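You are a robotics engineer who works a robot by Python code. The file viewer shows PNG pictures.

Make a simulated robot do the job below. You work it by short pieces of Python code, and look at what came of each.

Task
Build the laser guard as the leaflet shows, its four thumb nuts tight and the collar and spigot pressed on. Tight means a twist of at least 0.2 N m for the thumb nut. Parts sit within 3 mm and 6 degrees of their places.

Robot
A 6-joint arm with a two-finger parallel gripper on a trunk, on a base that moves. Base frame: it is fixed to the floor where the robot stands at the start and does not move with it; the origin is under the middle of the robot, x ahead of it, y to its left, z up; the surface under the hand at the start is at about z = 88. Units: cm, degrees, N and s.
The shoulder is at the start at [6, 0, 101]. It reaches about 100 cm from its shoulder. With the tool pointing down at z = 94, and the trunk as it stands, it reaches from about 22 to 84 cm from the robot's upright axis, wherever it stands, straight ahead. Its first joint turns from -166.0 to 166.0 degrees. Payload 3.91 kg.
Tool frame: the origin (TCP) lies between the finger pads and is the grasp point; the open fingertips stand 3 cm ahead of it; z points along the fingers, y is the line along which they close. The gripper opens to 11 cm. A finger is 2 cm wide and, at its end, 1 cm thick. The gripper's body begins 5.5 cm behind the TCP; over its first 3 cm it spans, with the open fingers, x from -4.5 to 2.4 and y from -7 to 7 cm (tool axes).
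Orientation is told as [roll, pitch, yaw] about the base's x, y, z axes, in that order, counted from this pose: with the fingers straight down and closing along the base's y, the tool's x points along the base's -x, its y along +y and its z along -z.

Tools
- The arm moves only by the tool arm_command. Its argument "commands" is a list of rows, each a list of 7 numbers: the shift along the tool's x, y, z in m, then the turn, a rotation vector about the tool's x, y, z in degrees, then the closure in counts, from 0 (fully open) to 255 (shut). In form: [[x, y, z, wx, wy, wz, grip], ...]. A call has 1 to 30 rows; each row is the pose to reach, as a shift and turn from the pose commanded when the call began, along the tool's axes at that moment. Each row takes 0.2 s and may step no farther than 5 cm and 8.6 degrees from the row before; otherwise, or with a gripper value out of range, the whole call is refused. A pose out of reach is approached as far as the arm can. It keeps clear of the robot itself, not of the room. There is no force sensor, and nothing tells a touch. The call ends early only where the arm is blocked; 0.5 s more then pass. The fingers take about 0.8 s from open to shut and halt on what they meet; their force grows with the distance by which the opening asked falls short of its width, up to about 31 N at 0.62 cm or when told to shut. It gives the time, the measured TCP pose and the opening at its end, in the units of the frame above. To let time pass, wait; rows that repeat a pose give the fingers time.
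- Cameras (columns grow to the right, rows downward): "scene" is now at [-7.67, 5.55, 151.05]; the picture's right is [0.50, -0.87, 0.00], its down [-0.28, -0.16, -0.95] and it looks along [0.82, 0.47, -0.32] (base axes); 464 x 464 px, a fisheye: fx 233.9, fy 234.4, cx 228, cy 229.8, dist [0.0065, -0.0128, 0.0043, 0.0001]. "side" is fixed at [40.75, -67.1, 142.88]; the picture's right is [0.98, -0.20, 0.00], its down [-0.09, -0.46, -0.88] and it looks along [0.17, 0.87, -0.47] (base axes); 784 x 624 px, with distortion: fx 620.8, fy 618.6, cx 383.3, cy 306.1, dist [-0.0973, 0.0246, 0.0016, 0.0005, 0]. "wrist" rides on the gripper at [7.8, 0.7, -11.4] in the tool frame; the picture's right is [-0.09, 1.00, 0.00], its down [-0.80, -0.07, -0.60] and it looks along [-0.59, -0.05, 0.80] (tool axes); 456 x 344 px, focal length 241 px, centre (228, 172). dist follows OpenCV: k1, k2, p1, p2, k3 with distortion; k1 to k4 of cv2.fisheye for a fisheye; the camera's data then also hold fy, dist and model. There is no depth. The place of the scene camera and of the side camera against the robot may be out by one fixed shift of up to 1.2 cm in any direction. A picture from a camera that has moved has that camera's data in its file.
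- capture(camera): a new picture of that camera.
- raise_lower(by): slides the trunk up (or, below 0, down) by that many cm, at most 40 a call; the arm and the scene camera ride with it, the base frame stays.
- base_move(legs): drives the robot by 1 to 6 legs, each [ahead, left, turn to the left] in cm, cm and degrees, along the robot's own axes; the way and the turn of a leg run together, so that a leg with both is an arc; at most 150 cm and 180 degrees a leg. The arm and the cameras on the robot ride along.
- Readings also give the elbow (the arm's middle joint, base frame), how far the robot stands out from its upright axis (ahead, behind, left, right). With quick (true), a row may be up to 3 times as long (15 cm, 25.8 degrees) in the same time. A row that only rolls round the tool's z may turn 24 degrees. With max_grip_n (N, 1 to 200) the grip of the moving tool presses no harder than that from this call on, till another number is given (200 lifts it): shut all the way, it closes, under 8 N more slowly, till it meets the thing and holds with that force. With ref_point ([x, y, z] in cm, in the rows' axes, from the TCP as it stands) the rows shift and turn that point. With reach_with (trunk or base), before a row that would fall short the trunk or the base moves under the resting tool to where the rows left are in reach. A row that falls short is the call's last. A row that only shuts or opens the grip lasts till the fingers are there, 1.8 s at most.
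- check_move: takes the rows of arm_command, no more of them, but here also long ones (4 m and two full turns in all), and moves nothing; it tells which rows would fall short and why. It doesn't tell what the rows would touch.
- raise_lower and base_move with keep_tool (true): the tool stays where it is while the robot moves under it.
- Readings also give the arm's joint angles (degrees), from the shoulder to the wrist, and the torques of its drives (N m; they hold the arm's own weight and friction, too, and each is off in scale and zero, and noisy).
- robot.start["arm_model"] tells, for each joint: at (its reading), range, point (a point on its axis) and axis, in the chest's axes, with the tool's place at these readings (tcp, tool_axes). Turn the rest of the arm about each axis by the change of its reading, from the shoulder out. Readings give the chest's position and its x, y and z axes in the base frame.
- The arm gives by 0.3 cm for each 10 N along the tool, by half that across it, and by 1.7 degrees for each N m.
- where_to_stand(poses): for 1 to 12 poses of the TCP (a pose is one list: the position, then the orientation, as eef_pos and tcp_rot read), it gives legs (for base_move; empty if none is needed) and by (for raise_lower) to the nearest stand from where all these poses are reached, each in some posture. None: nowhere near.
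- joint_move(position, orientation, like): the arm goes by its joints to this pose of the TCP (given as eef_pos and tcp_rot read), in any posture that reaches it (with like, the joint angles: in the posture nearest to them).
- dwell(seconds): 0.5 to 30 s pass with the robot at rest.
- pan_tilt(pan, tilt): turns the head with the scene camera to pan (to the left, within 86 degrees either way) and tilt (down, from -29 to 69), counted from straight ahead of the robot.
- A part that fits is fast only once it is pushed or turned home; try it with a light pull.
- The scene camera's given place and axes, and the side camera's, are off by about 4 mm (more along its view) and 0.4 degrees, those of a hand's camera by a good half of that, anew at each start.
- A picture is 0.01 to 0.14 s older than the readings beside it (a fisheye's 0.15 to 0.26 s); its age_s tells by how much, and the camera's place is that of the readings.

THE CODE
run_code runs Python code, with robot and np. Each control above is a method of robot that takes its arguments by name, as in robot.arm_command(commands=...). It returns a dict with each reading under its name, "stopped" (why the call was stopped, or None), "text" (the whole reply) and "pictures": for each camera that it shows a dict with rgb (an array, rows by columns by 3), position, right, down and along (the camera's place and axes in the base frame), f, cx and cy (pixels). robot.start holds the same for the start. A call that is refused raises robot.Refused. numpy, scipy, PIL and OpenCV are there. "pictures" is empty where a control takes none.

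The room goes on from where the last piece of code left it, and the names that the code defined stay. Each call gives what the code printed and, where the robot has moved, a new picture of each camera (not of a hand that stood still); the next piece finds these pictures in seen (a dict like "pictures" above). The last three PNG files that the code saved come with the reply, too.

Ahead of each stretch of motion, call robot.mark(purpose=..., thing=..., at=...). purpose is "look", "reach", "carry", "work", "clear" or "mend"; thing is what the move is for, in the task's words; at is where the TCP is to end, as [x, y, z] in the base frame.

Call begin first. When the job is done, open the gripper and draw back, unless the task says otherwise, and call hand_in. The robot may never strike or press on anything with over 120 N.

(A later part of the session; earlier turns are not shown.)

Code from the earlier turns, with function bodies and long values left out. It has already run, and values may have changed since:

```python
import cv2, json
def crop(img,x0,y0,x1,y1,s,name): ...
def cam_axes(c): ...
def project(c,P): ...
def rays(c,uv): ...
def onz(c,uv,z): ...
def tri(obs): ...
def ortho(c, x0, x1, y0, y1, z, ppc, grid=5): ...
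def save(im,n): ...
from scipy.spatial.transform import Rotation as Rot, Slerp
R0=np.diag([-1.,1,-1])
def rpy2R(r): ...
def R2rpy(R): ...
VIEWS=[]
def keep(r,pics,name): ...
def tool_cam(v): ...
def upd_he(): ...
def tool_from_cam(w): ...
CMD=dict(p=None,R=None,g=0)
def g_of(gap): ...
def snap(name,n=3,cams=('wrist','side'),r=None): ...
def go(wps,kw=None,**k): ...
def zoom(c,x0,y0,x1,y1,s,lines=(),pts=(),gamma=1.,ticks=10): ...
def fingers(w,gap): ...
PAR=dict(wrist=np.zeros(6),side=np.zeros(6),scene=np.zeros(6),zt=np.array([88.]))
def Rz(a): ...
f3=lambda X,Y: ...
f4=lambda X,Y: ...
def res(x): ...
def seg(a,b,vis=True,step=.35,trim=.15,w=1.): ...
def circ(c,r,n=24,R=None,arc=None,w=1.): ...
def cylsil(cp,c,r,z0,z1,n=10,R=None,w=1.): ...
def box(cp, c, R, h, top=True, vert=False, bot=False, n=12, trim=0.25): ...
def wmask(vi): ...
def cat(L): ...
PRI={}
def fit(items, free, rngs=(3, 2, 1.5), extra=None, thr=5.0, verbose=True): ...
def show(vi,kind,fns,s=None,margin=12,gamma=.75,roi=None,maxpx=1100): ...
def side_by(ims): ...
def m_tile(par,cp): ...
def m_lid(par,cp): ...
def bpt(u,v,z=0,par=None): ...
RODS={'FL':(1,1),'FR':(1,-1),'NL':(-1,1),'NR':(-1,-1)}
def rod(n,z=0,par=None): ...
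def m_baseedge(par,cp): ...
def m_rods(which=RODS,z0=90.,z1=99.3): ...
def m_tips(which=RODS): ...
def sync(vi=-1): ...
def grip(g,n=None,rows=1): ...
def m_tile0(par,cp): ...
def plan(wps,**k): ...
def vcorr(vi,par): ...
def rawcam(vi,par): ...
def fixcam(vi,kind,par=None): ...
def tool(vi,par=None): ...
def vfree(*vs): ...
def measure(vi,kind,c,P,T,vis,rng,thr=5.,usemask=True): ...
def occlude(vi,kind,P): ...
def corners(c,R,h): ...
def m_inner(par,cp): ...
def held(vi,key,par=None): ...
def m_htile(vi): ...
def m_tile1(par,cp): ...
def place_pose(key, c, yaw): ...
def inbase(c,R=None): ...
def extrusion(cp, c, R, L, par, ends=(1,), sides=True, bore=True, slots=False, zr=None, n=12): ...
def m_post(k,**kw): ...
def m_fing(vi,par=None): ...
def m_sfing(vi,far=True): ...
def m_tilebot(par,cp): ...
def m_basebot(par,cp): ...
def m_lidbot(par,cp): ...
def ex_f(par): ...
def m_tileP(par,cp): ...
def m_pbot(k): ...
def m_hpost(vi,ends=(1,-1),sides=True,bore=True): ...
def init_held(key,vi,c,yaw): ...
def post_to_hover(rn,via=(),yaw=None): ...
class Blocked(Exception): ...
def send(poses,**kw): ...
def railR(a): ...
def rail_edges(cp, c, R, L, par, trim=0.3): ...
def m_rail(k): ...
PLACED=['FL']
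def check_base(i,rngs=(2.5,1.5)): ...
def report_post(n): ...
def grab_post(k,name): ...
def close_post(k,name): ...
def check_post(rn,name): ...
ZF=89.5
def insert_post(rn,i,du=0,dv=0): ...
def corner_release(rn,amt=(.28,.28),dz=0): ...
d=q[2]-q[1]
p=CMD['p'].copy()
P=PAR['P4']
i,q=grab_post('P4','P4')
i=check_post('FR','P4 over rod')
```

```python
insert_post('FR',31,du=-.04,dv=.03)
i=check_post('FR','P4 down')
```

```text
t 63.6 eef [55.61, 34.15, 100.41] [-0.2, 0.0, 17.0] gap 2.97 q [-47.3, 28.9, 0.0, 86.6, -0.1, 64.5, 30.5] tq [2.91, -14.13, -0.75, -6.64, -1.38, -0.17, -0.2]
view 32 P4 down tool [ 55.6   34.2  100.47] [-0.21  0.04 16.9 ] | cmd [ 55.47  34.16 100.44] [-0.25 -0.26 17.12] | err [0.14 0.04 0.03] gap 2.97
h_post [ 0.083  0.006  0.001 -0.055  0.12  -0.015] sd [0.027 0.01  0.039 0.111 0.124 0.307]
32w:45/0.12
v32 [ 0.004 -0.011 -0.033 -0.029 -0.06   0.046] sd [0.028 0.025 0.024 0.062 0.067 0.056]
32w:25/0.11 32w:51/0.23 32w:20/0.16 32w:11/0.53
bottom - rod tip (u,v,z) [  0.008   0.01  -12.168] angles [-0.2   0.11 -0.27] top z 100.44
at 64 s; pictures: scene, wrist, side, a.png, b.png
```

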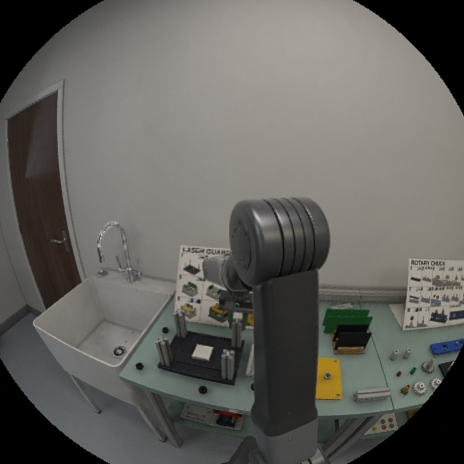

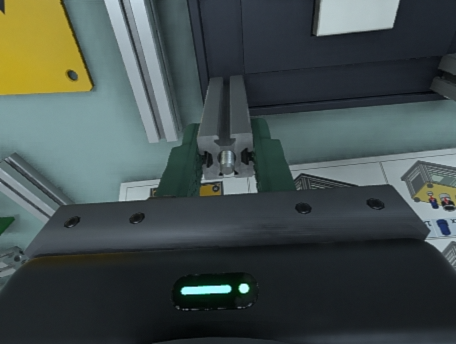

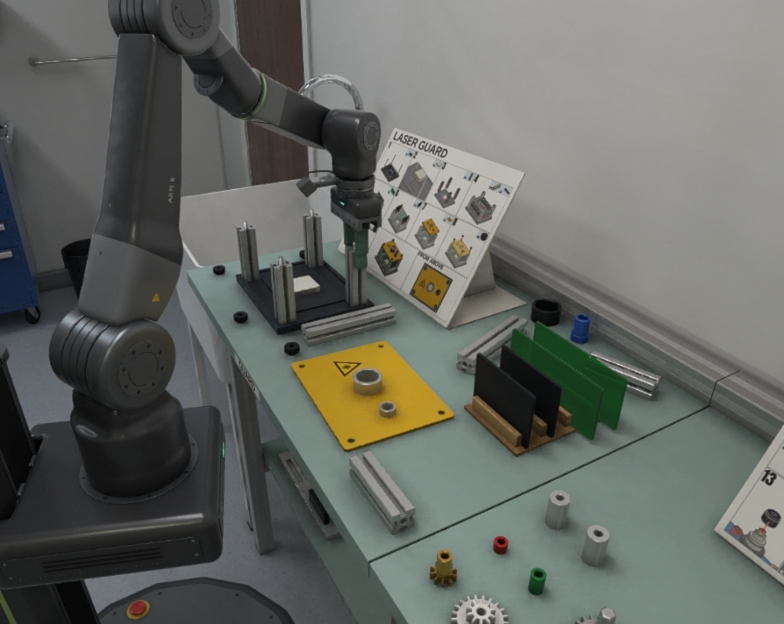

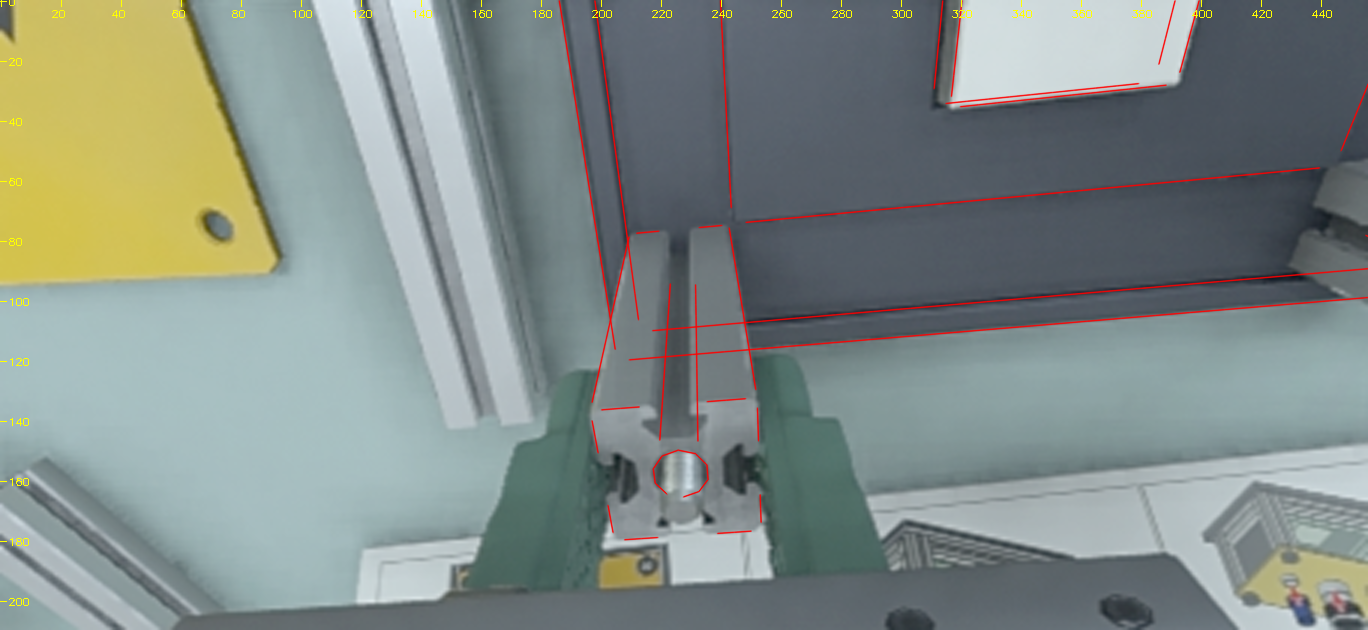

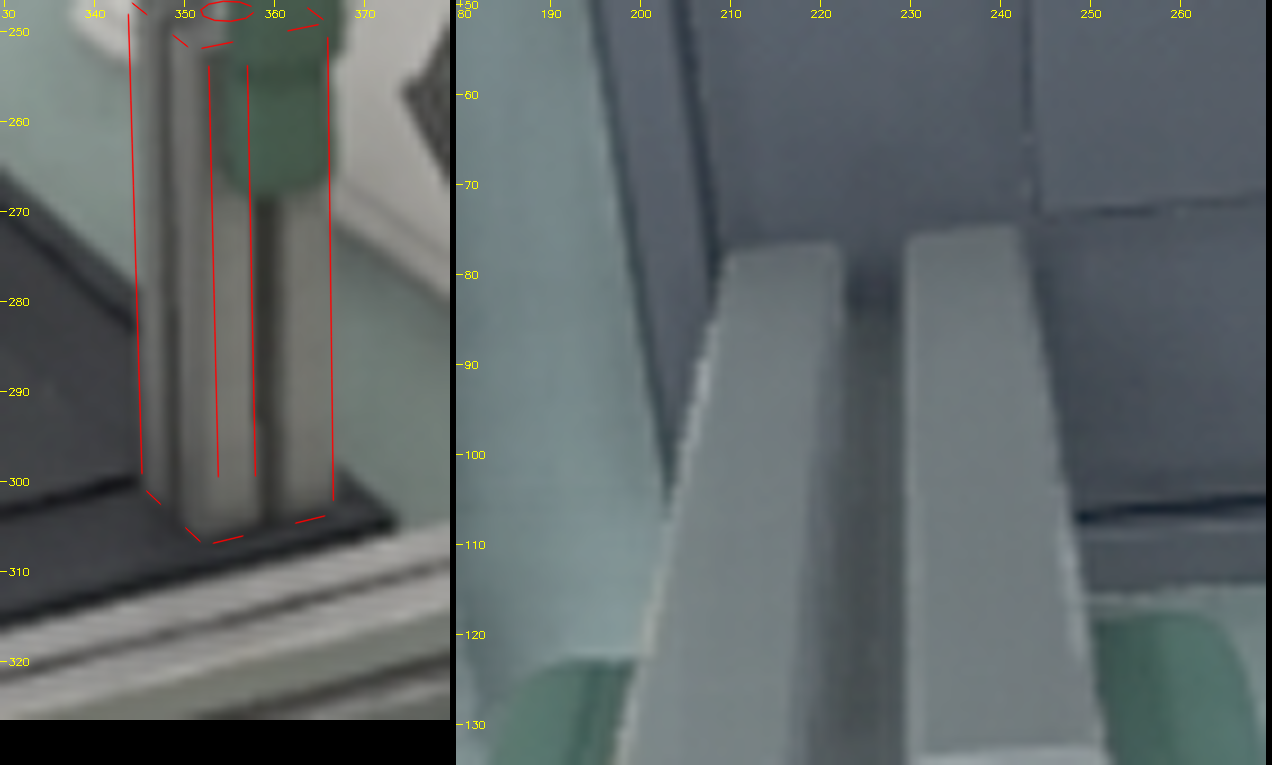

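```python
i=corner_release('FR',amt=(.3,.2))
def toolgrid(vi,y=0):
    p,R=tool(vi); L=[]
    for x in range(-8,13,2): L.append((p+np.array([[x,y,3],[x,y,-22]])@R.T,(255,0,0) if x else (0,255,0)))
    for z in range(2,-23,-2): L.append((p+np.array([[-8,y,z],[12,y,z]])@R.T,(255,0,0) if z%10 else (0,255,0)))
    return L
def toolplane(vi,y=0,ppc=30):
    p,R=tool(vi); c=fixcam(vi,'side'); xs=np.arange(13,-9,-1/ppc); zs=np.arange(-24,5,1/ppc); X,Z=np.meshgrid(xs,zs)
    uv=project(c,p+np.c_[X.ravel(),np.full(X.size,y),Z.ravel()]@R.T).astype(np.float32)
    im=cv2.remap((255*(c['rgb']/255.)**.7).astype(np.uint8),uv[:,0].reshape(X.shape),uv[:,1].reshape(X.shape),cv2.INTER_CUBIC)
    for x in range(-8,13,2):
        for z in range(-22,5,2): cv2.circle(im,(int((13-x)*ppc),int((z+24)*ppc)),1,(255,0,0),-1)
        cv2.putText(im,str(x),(int((13-x)*ppc)-5,12),0,.4,(255,255,0),1)
    for z in range(-22,5,2): cv2.putText(im,str(z),(2,int((z+24)*ppc)+4),0,.4,(255,255,0),1)
    return im
save(side_by([toolplane(2),toolplane(11)]),'b.png')
```

```text
t 64.3 eef [55.62, 34.12, 100.41] [0.0, -0.1, 17.1] gap 2.97 q [-47.1, 29.0, 0.0, 86.6, 0.1, 64.4, 30.2] tq [7.55, -13.29, -0.72, -9.2, -2.98, -0.37, -0.32]
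t 66.0 eef [55.81, 33.93, 100.31] [0.0, 0.0, 17.1] gap 5.48 q [-47.0, 29.1, 0.0, 86.5, 0.0, 64.5, 30.1] tq [1.82, -14.68, -0.91, -5.9, -1.05, 0.54, -0.27]
view 33 FR released tool [ 55.74  34.03 100.36] [-0.04  0.04 17.  ] | cmd [ 55.81  34.05 100.44] [-0.25 -0.26 17.12] | err [-0.07 -0.02 -0.08] gap 5.48
v33 [ 0.099  0.011  0.008  0.044 -0.098 -0.005] sd [0.028 0.027 0.023 0.065 0.067 0.055]
33w:26/0.06 33w:45/0.19 33w:19/0.11
FR [ 55.501  34.127  17.177 100.445] sd [0.016 0.006 0.283 0.031]
33w:59/0.20
FR off the rod [ -0.016   0.017 100.445] yaw -0.06
at 66 s; pictures: scene, wrist, side, a.png, b.png
```

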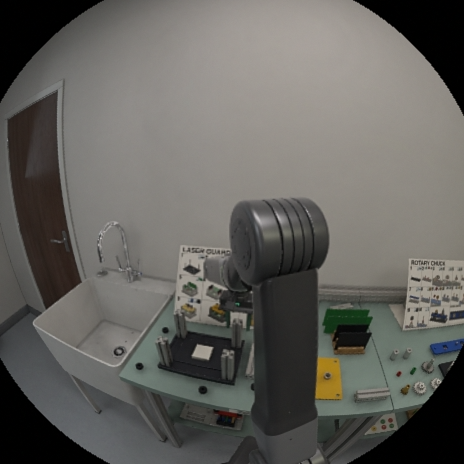

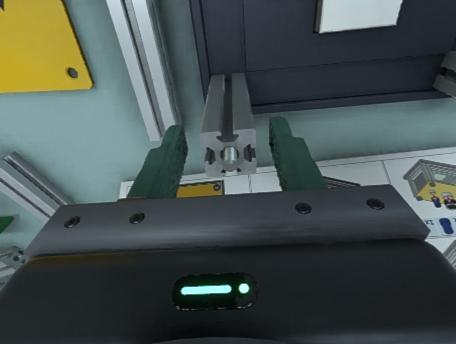

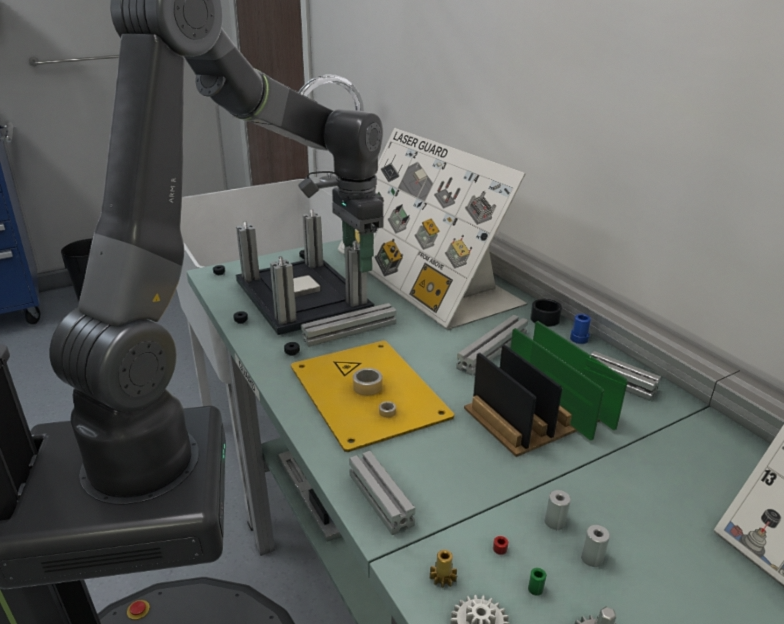

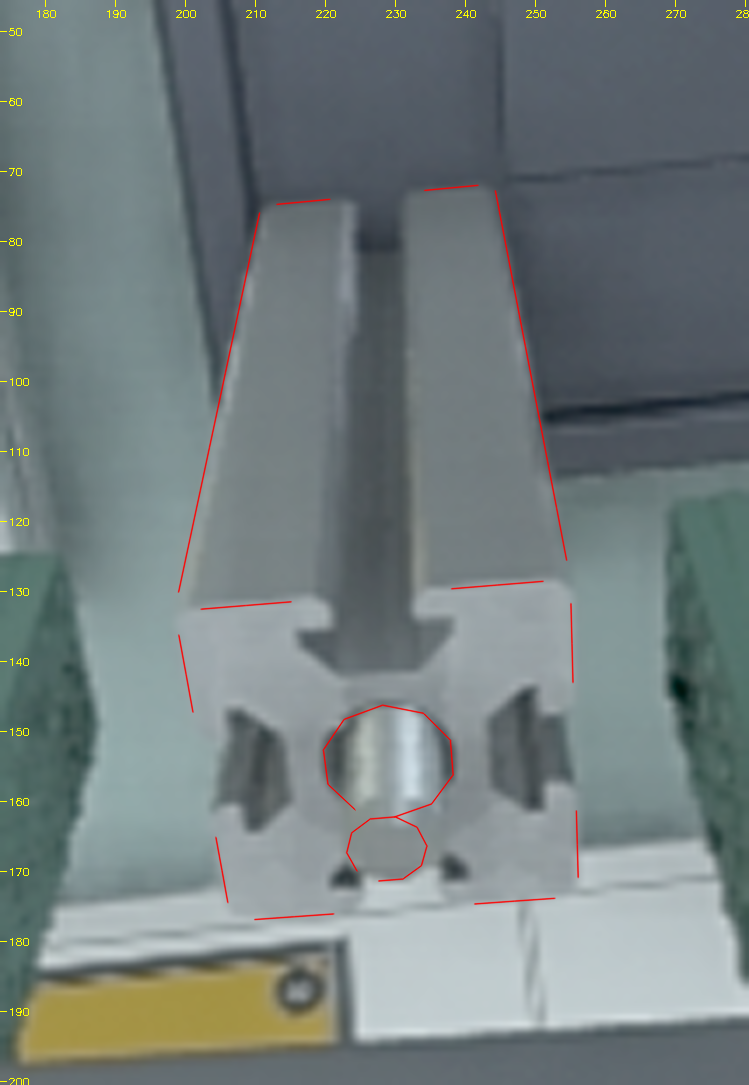

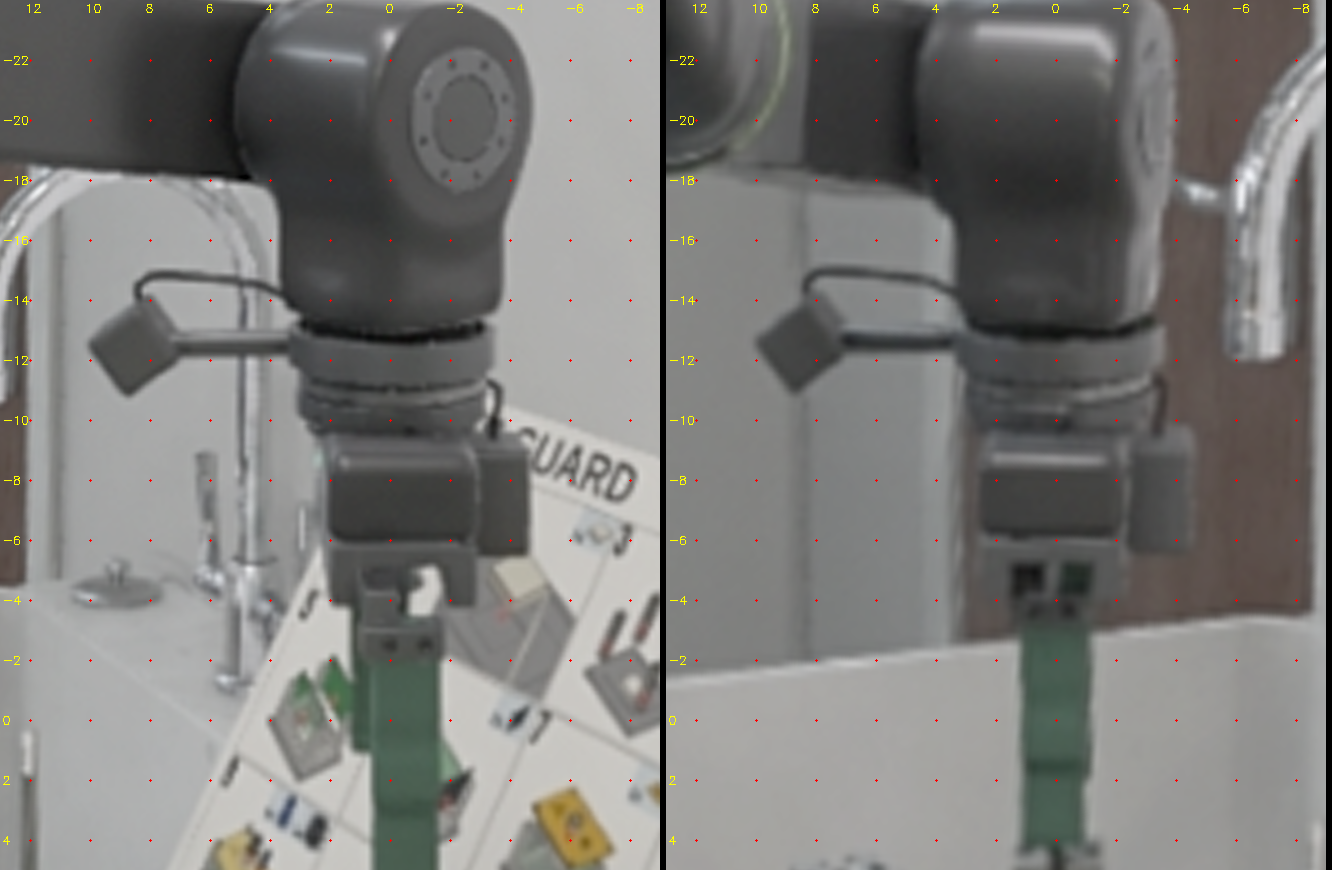

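```python
fit([(33,'wrist',m_rail('L1')),(32,'wrist',m_rail('L1')),(27,'wrist',m_rail('L1')),(26,'wrist',m_rail('L1')),(7,'wrist',m_rail('L1')),(33,'side',m_rail('L1'))],dict(L1=None),rngs=(2,1.5))
sync(33); r1=PAR['L1']; g=np.array([r1[0],r1[1],0])-Rz(r1[2])@[2.0,0,0]; print(inbase(g))
robot.mark(purpose='reach',thing='long rail',at=[g[0],g[1],91.6])
go([(bpt(1.5,-10.1,100.4),None,None,12),(g+[0,0,98],r1[2],g_of(4.8),14),(g+[0,0,91.6],r1[2],None,8)],blend=[1.5,2])
i=snap('L1 around',n=2)
fit([(i,'wrist',m_rail('L1'))],dict(L1=[0,1]),rngs=(3,1.5))
print((np.array([*PAR['L1'][:2],PAR['L1'][3]])-tool(i)[0])@tool(i)[1])
save(show(i,'wrist',[m_rail('L1')],margin=40),'a.png')
```

```text
L1 [53.085 26.366 16.608 90.887 16.924] sd [0.012 0.008 0.09  0.015 0.019]
33w:13/0.29 32w:19/0.14 27w:14/0.33 26w:19/0.10 7w:39/0.20 33s:40/0.16
[  0.37  -16.691   0.   ]
t 68.4 eef [51.16, 25.72, 91.58] [-0.1, 0.1, 16.6] gap 4.8 q [-43.7, 28.6, 0.0, 106.6, -0.1, 44.7, 27.3] tq [1.71, -12.83, -0.57, -3.05, -0.79, 0.59, -0.26]
view 34 L1 around tool [51.25 25.75 91.6 ] [ 0.05  0.03 16.54] | cmd [51.17 25.79 91.6 ] [ 0.    0.   16.61] | err [ 0.08 -0.05 -0.  ] gap 4.8
L1 [53.156 26.359 16.608 90.887 16.924] sd [0.006 0.007]
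34w:27/0.15
[-2.00380066  0.04105503  0.7089506 ]
at 68 s; pictures: scene, wrist, side, a.png
```

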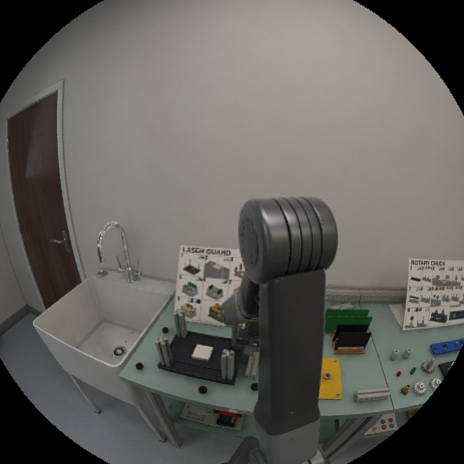

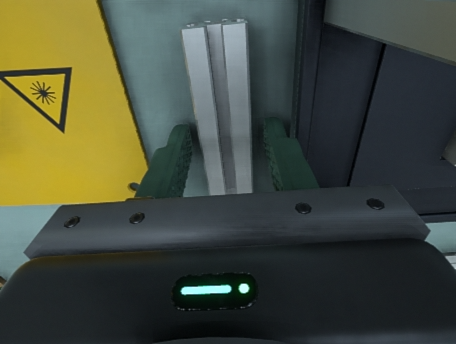

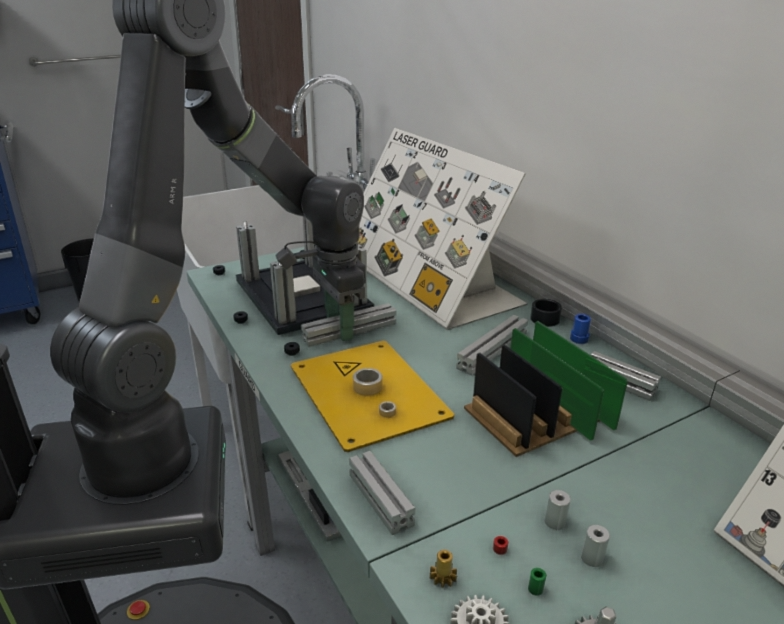

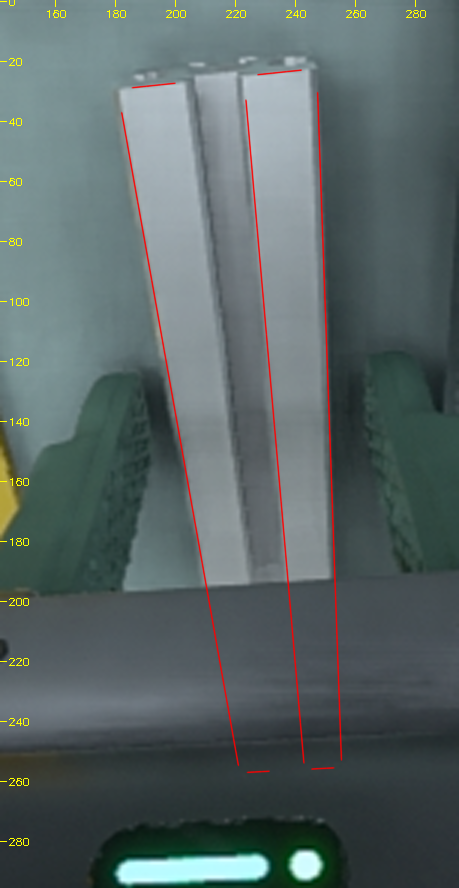

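```python
def m_hrail(vi,k):
    def f(par,cp):
        c,R=held(vi,'h_rail',par); h,sl=par['ext'][:2]; L=par[k][4]; c=c-R[:,2]*h; out=[]
        for s in(-1,1):
            out.append(seg(c+R@[-L/2,s*(h-.02),h-.12],c+R@[L/2,s*(h-.02),h-.12],step=20,trim=.3))
            out.append(seg(c+R@[-L/2,s*.55,h],c+R@[-L/2,s*1.3,h],step=5,trim=.05))
        return out
    return f
def close_rail(k):
    grip(255); i=snap(k+' gripped'); r=PAR[k]; yt=R2rpy(tool(i)[1])[2]; a=r[2]+180*round((yt-r[2])/180)
    init_held('h_rail',i,[r[0],r[1],r[3]],a); PAR['h_rail'][[1,3,5]]=0
    PRI['h_rail']=(PAR['h_rail'].copy(),np.array([.5,.05,.05,.1,.25,.4]))
    fit([(i,'wrist',m_hrail(i,k))],dict(h_rail=None),thr=3,rngs=(3,2,1.5))
    save(show(i,'wrist',[m_hrail(i,k)],roi=(160,0,290,200),s=4),'c.png'); return i
def pose_for(key,c,Rw):
    h=PAR[key]; Rh=Rot.from_rotvec(h[3:6],degrees=True).as_matrix()@R0
    R=Rw@Rh.T; return np.array(c)-R@h[:3],R2rpy(R)
def Ry(a): return Rot.from_euler('y',a,degrees=True).as_matrix()
ZP=100.46
# channels: centre (u,v), direction of the far end (deg, in the plate's axes)
CH={'far':((7,0),90),'near':((-7,0),90),'left':((0,10),0),'right':((0,-10),0)}
def rail_pose(ch,zbot,along=0,across=0,tilt=0):
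    (u,v),a=CH[ch]; b=PAR['base']; u=np.sign(u)*b[3]; v=np.sign(v)*b[4]; Ra=Rz(b[2]+a); Rw=Ra@Ry(tilt)
    cb=bpt(u,v,zbot)+Ra@[along,across,0]
    return pose_for('h_rail',cb+Rw[:,2]*3.0,Rw)
close_rail('L1')
tp,rp=rail_pose('far',ZP+.75,along=-.2,tilt=2.5); print(tp,rp)
robot.mark(purpose='carry',thing='long rail',at=list(rail_pose('far',ZF)[0].round(1)))
p=CMD['p'].copy()
go([(p+[0,0,15.8],None,None,16),(tp+[0,0,2.6],rp,None),(tp,rp,None,4)],blend=[1.8,1.2],w=38)
i=snap('L1 over channel')
save(zoom(fixcam(i,'wrist'),0,0,456,210,3,gamma=.7),'a.png')
save(zoom(fixcam(i,'side'),280,150,400,280,8,gamma=.7),'b.png')
```

```text
t 70.0 eef [51.18, 25.59, 91.62] [-0.1, 0.0, 16.5] gap 2.98 q [-43.7, 28.5, 0.0, 106.7, -0.2, 44.8, 27.4] tq [1.11, -11.07, -0.78, -4.12, -0.67, 0.53, -0.32]
view 35 L1 gripped tool [51.11 25.67 91.65] [-0.13 -0.03 16.48] | cmd [51.17 25.79 91.6 ] [ 0.    0.   16.61] | err [-0.05 -0.13  0.05] gap 2.98
h_rail [-2.052  0.025  0.744  0.002  0.058  0.174] sd [0.007 0.021 0.04  0.1   0.234 0.174]
35w:19/0.07
[ 53.19761096  41.71294086 105.03815828] [  0.00915473   2.44211929 107.41137023]
t 75.2 eef [53.46, 41.64, 105.02] [0.1, 2.8, 107.5] gap 2.98 q [-55.8, 30.7, 0.0, 76.1, -2.2, 74.9, -50.9] tq [2.25, -17.5, -0.64, -7.89, -1.33, 0.56, -0.28]
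view 36 L1 over channel tool [ 53.43  41.73 105.02] [ -0.07   2.76 107.42] | cmd [ 53.2   41.71 105.04] [  0.01   2.44 107.41] | err [ 0.23  0.02 -0.02] gap 2.98
at 75 s; pictures: scene, wrist, side, c.png, a.png, b.png
```

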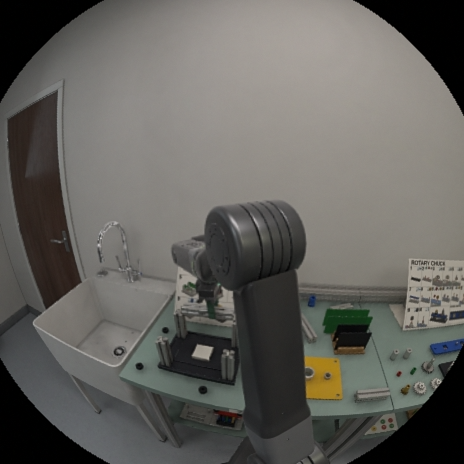

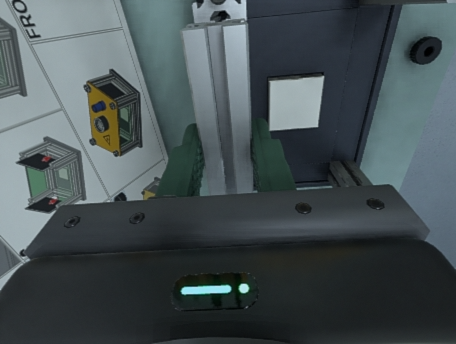

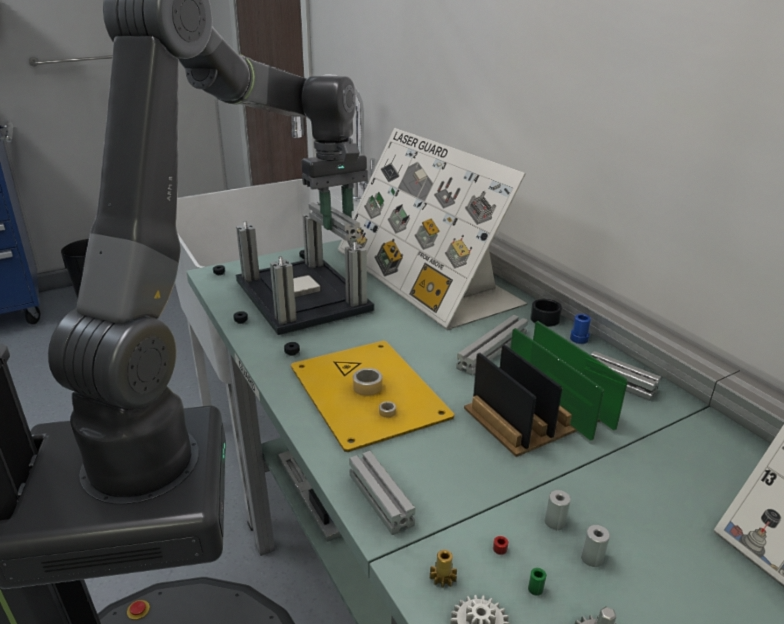

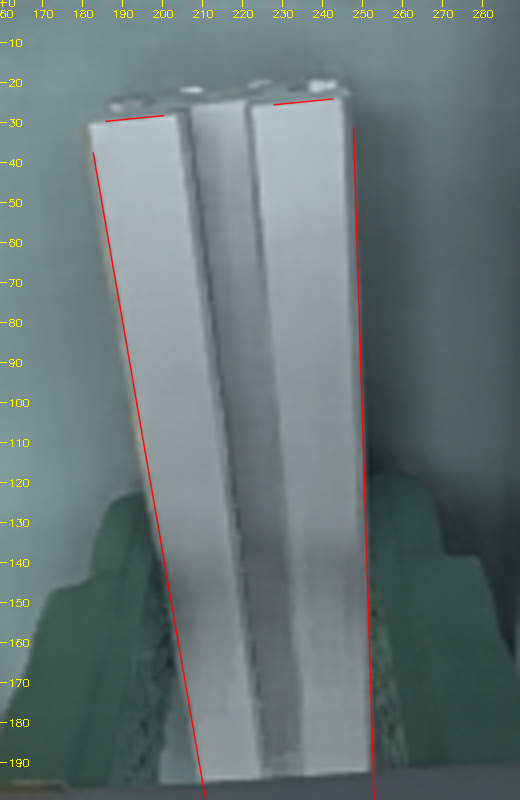

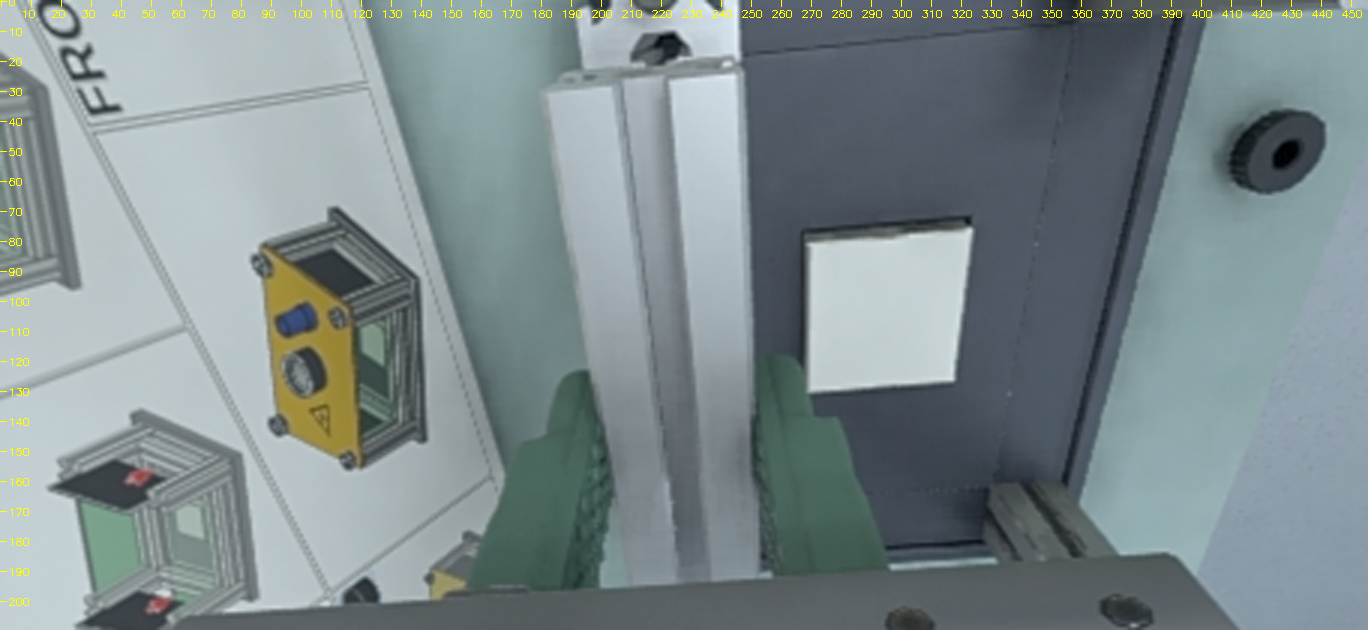

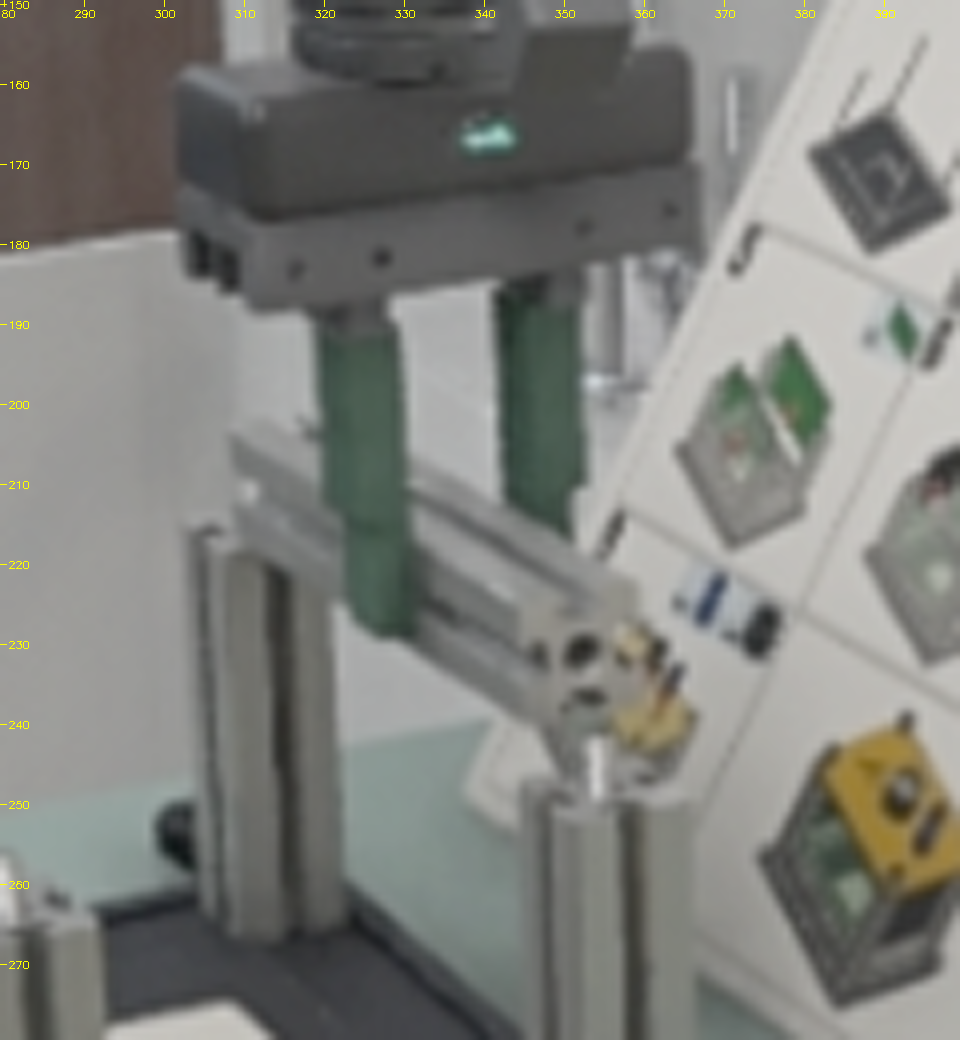

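```python
RAILS={}
def loosen(i,s=.15,a=.12): vfree(i); PRI['v%d'%i]=(np.zeros(6),np.array([s]*3+[a]*3)); return {'v%d'%i:None}
def inch(ch,c,R):
    (u,v),a=CH[ch]; b=PAR['base']; u=np.sign(u)*b[3]; v=np.sign(v)*b[4]; Ra=Rz(b[2]+a)
    return (np.array(c)-bpt(u,v,0))@Ra, Rot.from_matrix(Ra.T@R).as_euler('xyz',degrees=True)
def check_rail(ch,k,i,posts=(),fit_hand=True):
    if fit_hand: fit([(i,'wrist',m_hrail(i,k))],dict(h_rail=None),thr=3,rngs=(2,1.5))
    c,R=held(i,'h_rail'); L=PAR[k][4]; VIEWS[i]['occ']=[]
    cs=corners(c-R[:,2]*1.5,R,[L/2,1.5,1.5]); cam=fixcam(i,'wrist')
    VIEWS[i]['occ'].append(('wrist',cv2.convexHull(project(cam,cs).astype(np.float32)),0))
    def safe_occ(P):
        P=np.array(P); 
        if ((P-cam['position'])@cam['along']).min()>1.5: VIEWS[i]['occ'].append(('wrist',cv2.convexHull(project(cam,P).astype(np.float32)),np.linalg.norm(P[:,2].mean()-cam['position'][2])+1))
    for n in PLACED:
        if n not in posts: safe_occ(corners(rod(n,95),Rz(17.2),[1.5,1.5,5.5]))
    for ch2,kk in RAILS.items(): safe_occ(corners([*PAR[kk][:2],91],Rz(PAR[kk][2]),[PAR[kk][4]/2,1.5,1.5]))
    its=[(i,'wrist',m_baseedge),(i,'wrist',m_inner),(i,'wrist',m_tileP)]+[(i,'wrist',m_post(n,sides=False,bore=False)) for n in posts]
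    fit(its,loosen(i),rngs=(3.5,2,1.5))
    c,R=held(i,'h_rail')
    for nm,s in(('near end',-1),('far end',1)):
        q,a=inch(ch,c+R@[s*L/2,0,-3],R); print(nm,'along,across,z',q.round(2))
    print('angles',a.round(2))
    save(show(i,'wrist',[m_hrail(i,k),m_baseedge,m_inner,m_tileP]+[m_post(n,sides=False) for n in posts],gamma=.6,roi=(0,0,456,210),s=3),'a.png')
    save(zoom(fixcam(i,'wrist'),170,0,270,60,12,gamma=.9),'b.png')
for n in RODS: PAR[n][:2]=rod(n)[:2]; PAR[n][2]=17.2; PAR[n][3]=ZP
check_rail('far','L1',36,posts=['FR'])
```

```text
h_rail [-2.055  0.028  0.747  0.002  0.044  0.163] sd [0.007 0.023 0.042 0.1   0.234 0.183]
36w:20/0.10
v36 [-0.083 -0.102  0.013  0.01  -0.047  0.025] sd [0.034 0.046 0.04  0.09  0.083 0.066]
36w:18/0.06 36w:56/0.16 36w:38/0.16 36w:4/0.41
near end along,across,z [ -8.79  -0.13 101.61]
far end along,across,z [  8.11  -0.12 100.78]
angles [-0.13  2.81  0.05]
at 75 s; pictures: a.png, b.png
```

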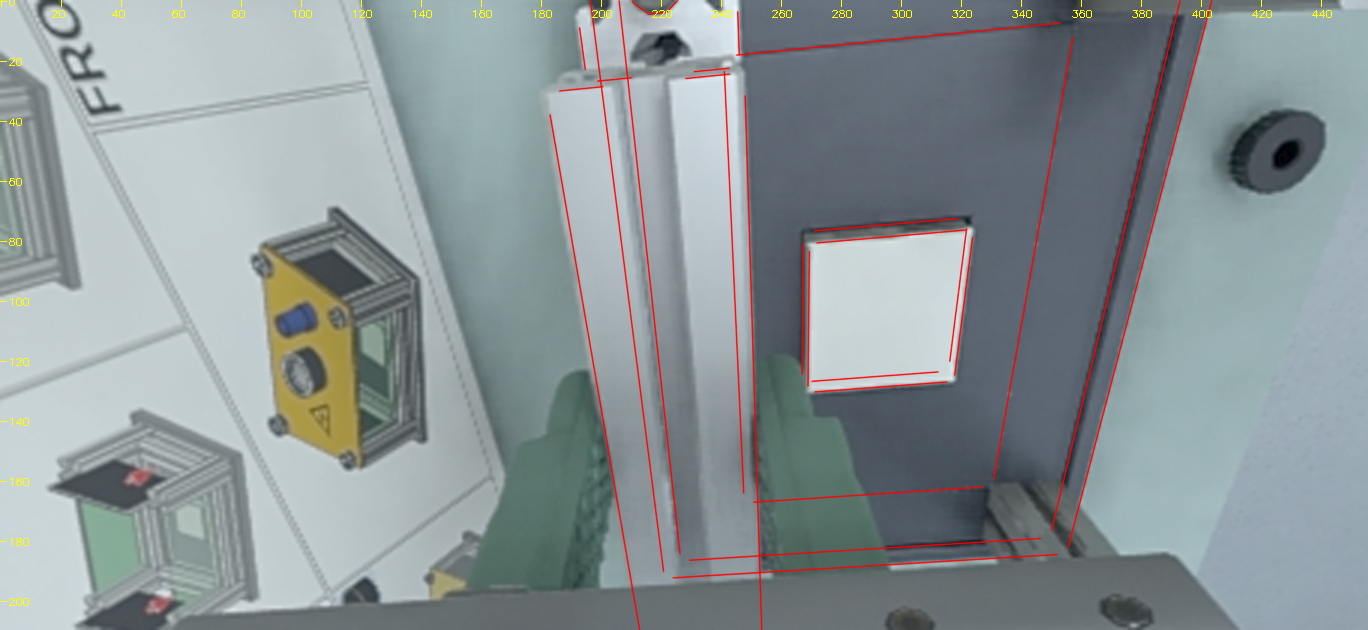

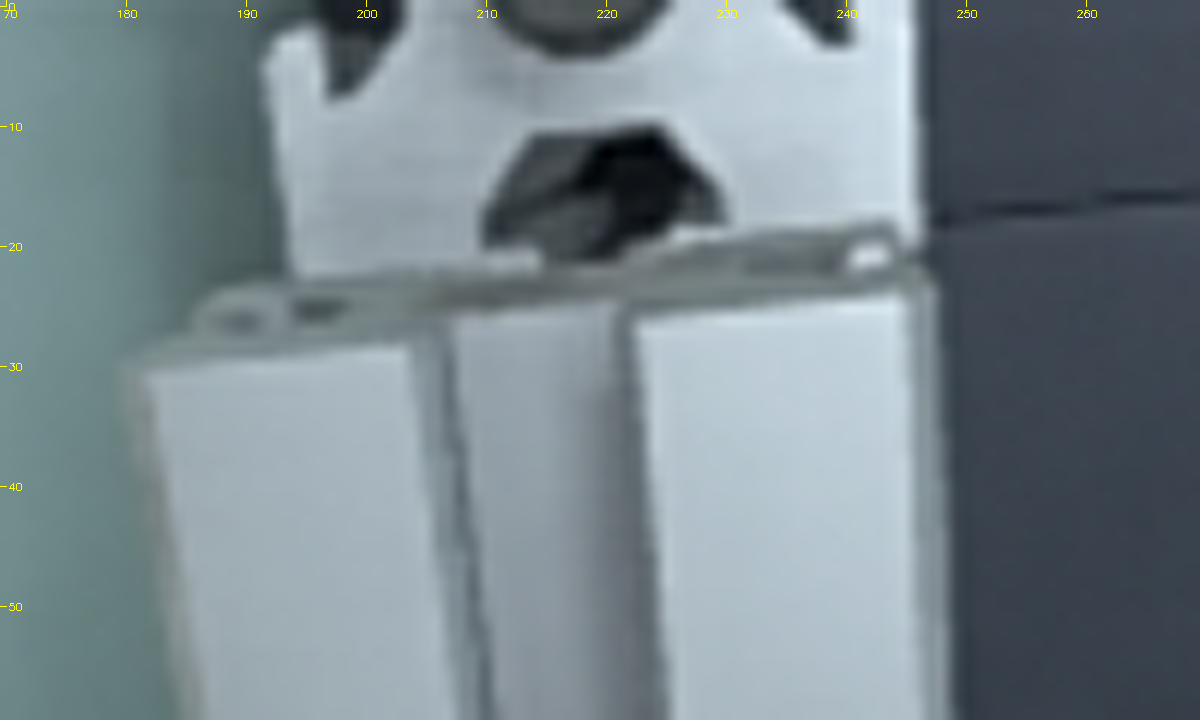

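```python
sync(36)
a,ra=rail_pose('far',ZP+.05,along=-.25,tilt=2.7); b_,rb=rail_pose('far',ZP+.0,along=.17,tilt=2.7)
go([(a,ra,None),(b_,rb,None)],v=1.6,blend=.1)
i=snap('L1 dipped')
check_rail('far','L1',i,posts=['FR'])
```

```text
t 76.5 eef [53.15, 41.87, 104.22] [0.2, 2.5, 107.4] gap 2.98 q [-56.2, 31.2, 0.0, 76.5, -1.8, 73.9, -50.6] tq [2.25, -17.52, -0.79, -8.51, -1.18, 0.52, -0.34]
view 37 L1 dipped tool [ 53.    41.83 104.25] [  0.26   2.43 107.49] | cmd [ 53.09  42.08 104.3 ] [  0.01   2.66 107.4 ] | err [-0.09 -0.25 -0.05] gap 2.98
h_rail [-2.055  0.037  0.748  0.001  0.058  0.117] sd [0.007 0.022 0.041 0.1   0.233 0.181]
37w:19/0.08
v37 [ 0.05   0.158  0.015  0.082 -0.183 -0.035] sd [0.033 0.021 0.04  0.055 0.085 0.058]
37w:17/0.03 37w:56/0.17 37w:39/0.17 37w:9/0.14
near end along,across,z [ -8.34   0.02 100.8 ]
far end along,across,z [  8.57   0.05 100.08]
angles [0.06 2.46 0.09]
at 76 s; pictures: scene, wrist, side, a.png, b.png
```

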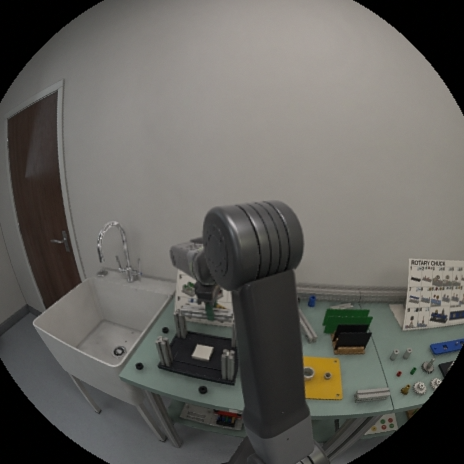

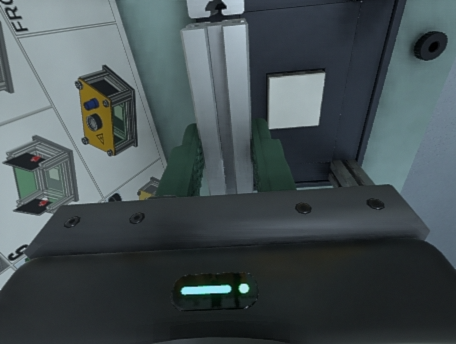

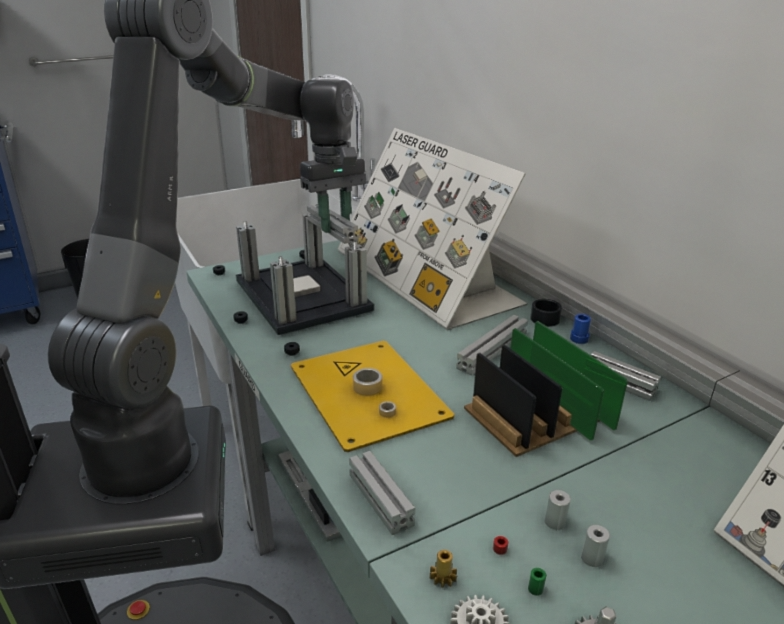

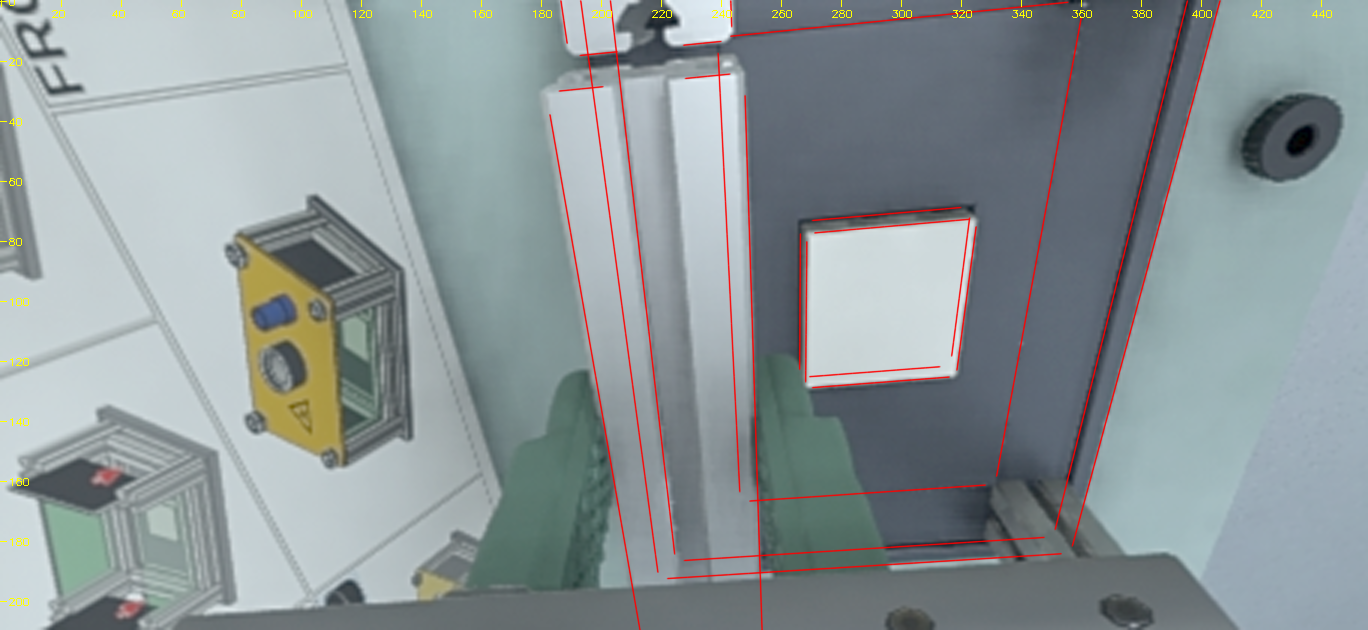

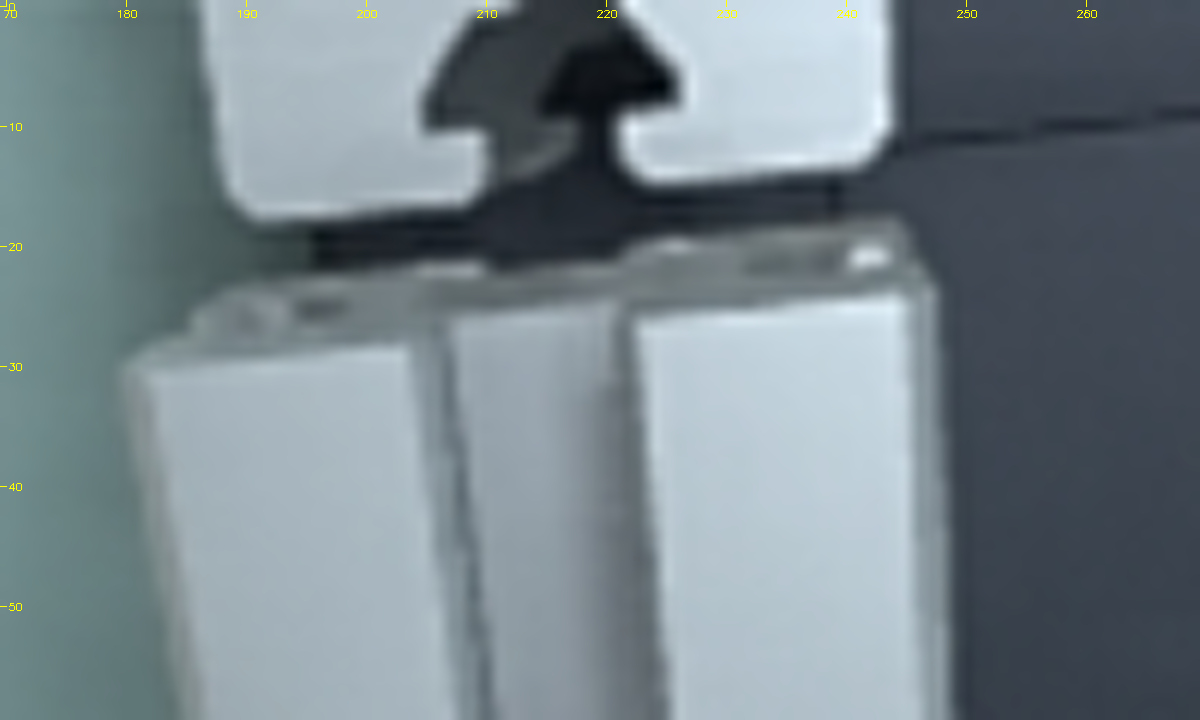

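```python
def lower_rail(ch,i,a0,across=0):
    # CMD stays as it is in contact; the rows follow the planned poses, less the error seen across
    c,R=held(i,'h_rail'); q,ang=inch(ch,c-R[:,2]*3,R); ac=across-q[1]
    a,ra=rail_pose(ch,ZP-.7,along=a0,across=ac*.7,tilt=.8); b_,rb=rail_pose(ch,ZP-2,along=0,across=ac*.7); c_,rc=rail_pose(ch,ZF+.8,across=ac*.7); d_,rd=rail_pose(ch,ZF-.12,across=ac*.7)
    go([(a,ra,None,2),(b_,rb,None,4),(c_,rc,None,8),(d_,rd,None,2)],blend=.2)
lower_rail('far',37,.1)
i=snap('L1 down')
check_rail('far','L1',i)
u=project(fixcam(i,'side'),bpt(7,0,91))[0]
save(show(i,'side',[m_inner],roi=(295,240,380,320),s=10,gamma=.6),'b.png')
```

```text
t 79.2 eef [53.03, 41.68, 93.11] [0.1, 0.0, 107.3] gap 2.98 q [-55.2, 38.5, 0.0, 84.9, 0.2, 56.5, -52.1] tq [2.21, -18.65, -0.59, -6.3, -0.98, 0.64, -0.4]
view 38 L1 down tool [53.08 41.73 93.2 ] [  0.19  -0.17 107.31] | cmd [53.22 41.75 93.13] [  0.    -0.06 107.35] | err [-0.14 -0.03  0.07] gap 2.98
h_rail [-1.986  0.019  0.744  0.     0.065  0.326] sd [0.011 0.03  0.046 0.1   0.246 0.307]
38w:9/0.15
v38 [-0.024  0.021  0.026 -0.057 -0.219 -0.108] sd [0.029 0.033 0.029 0.113 0.088 0.094]
38w:5/0.50 38w:25/0.23 38w:24/0.19
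near end along,across,z [-8.51  0.12 89.47]
far end along,across,z [ 8.41  0.01 89.47]
angles [-0.01  0.02 -0.37]
at 79 s; pictures: scene, wrist, side, a.png, b.png
```

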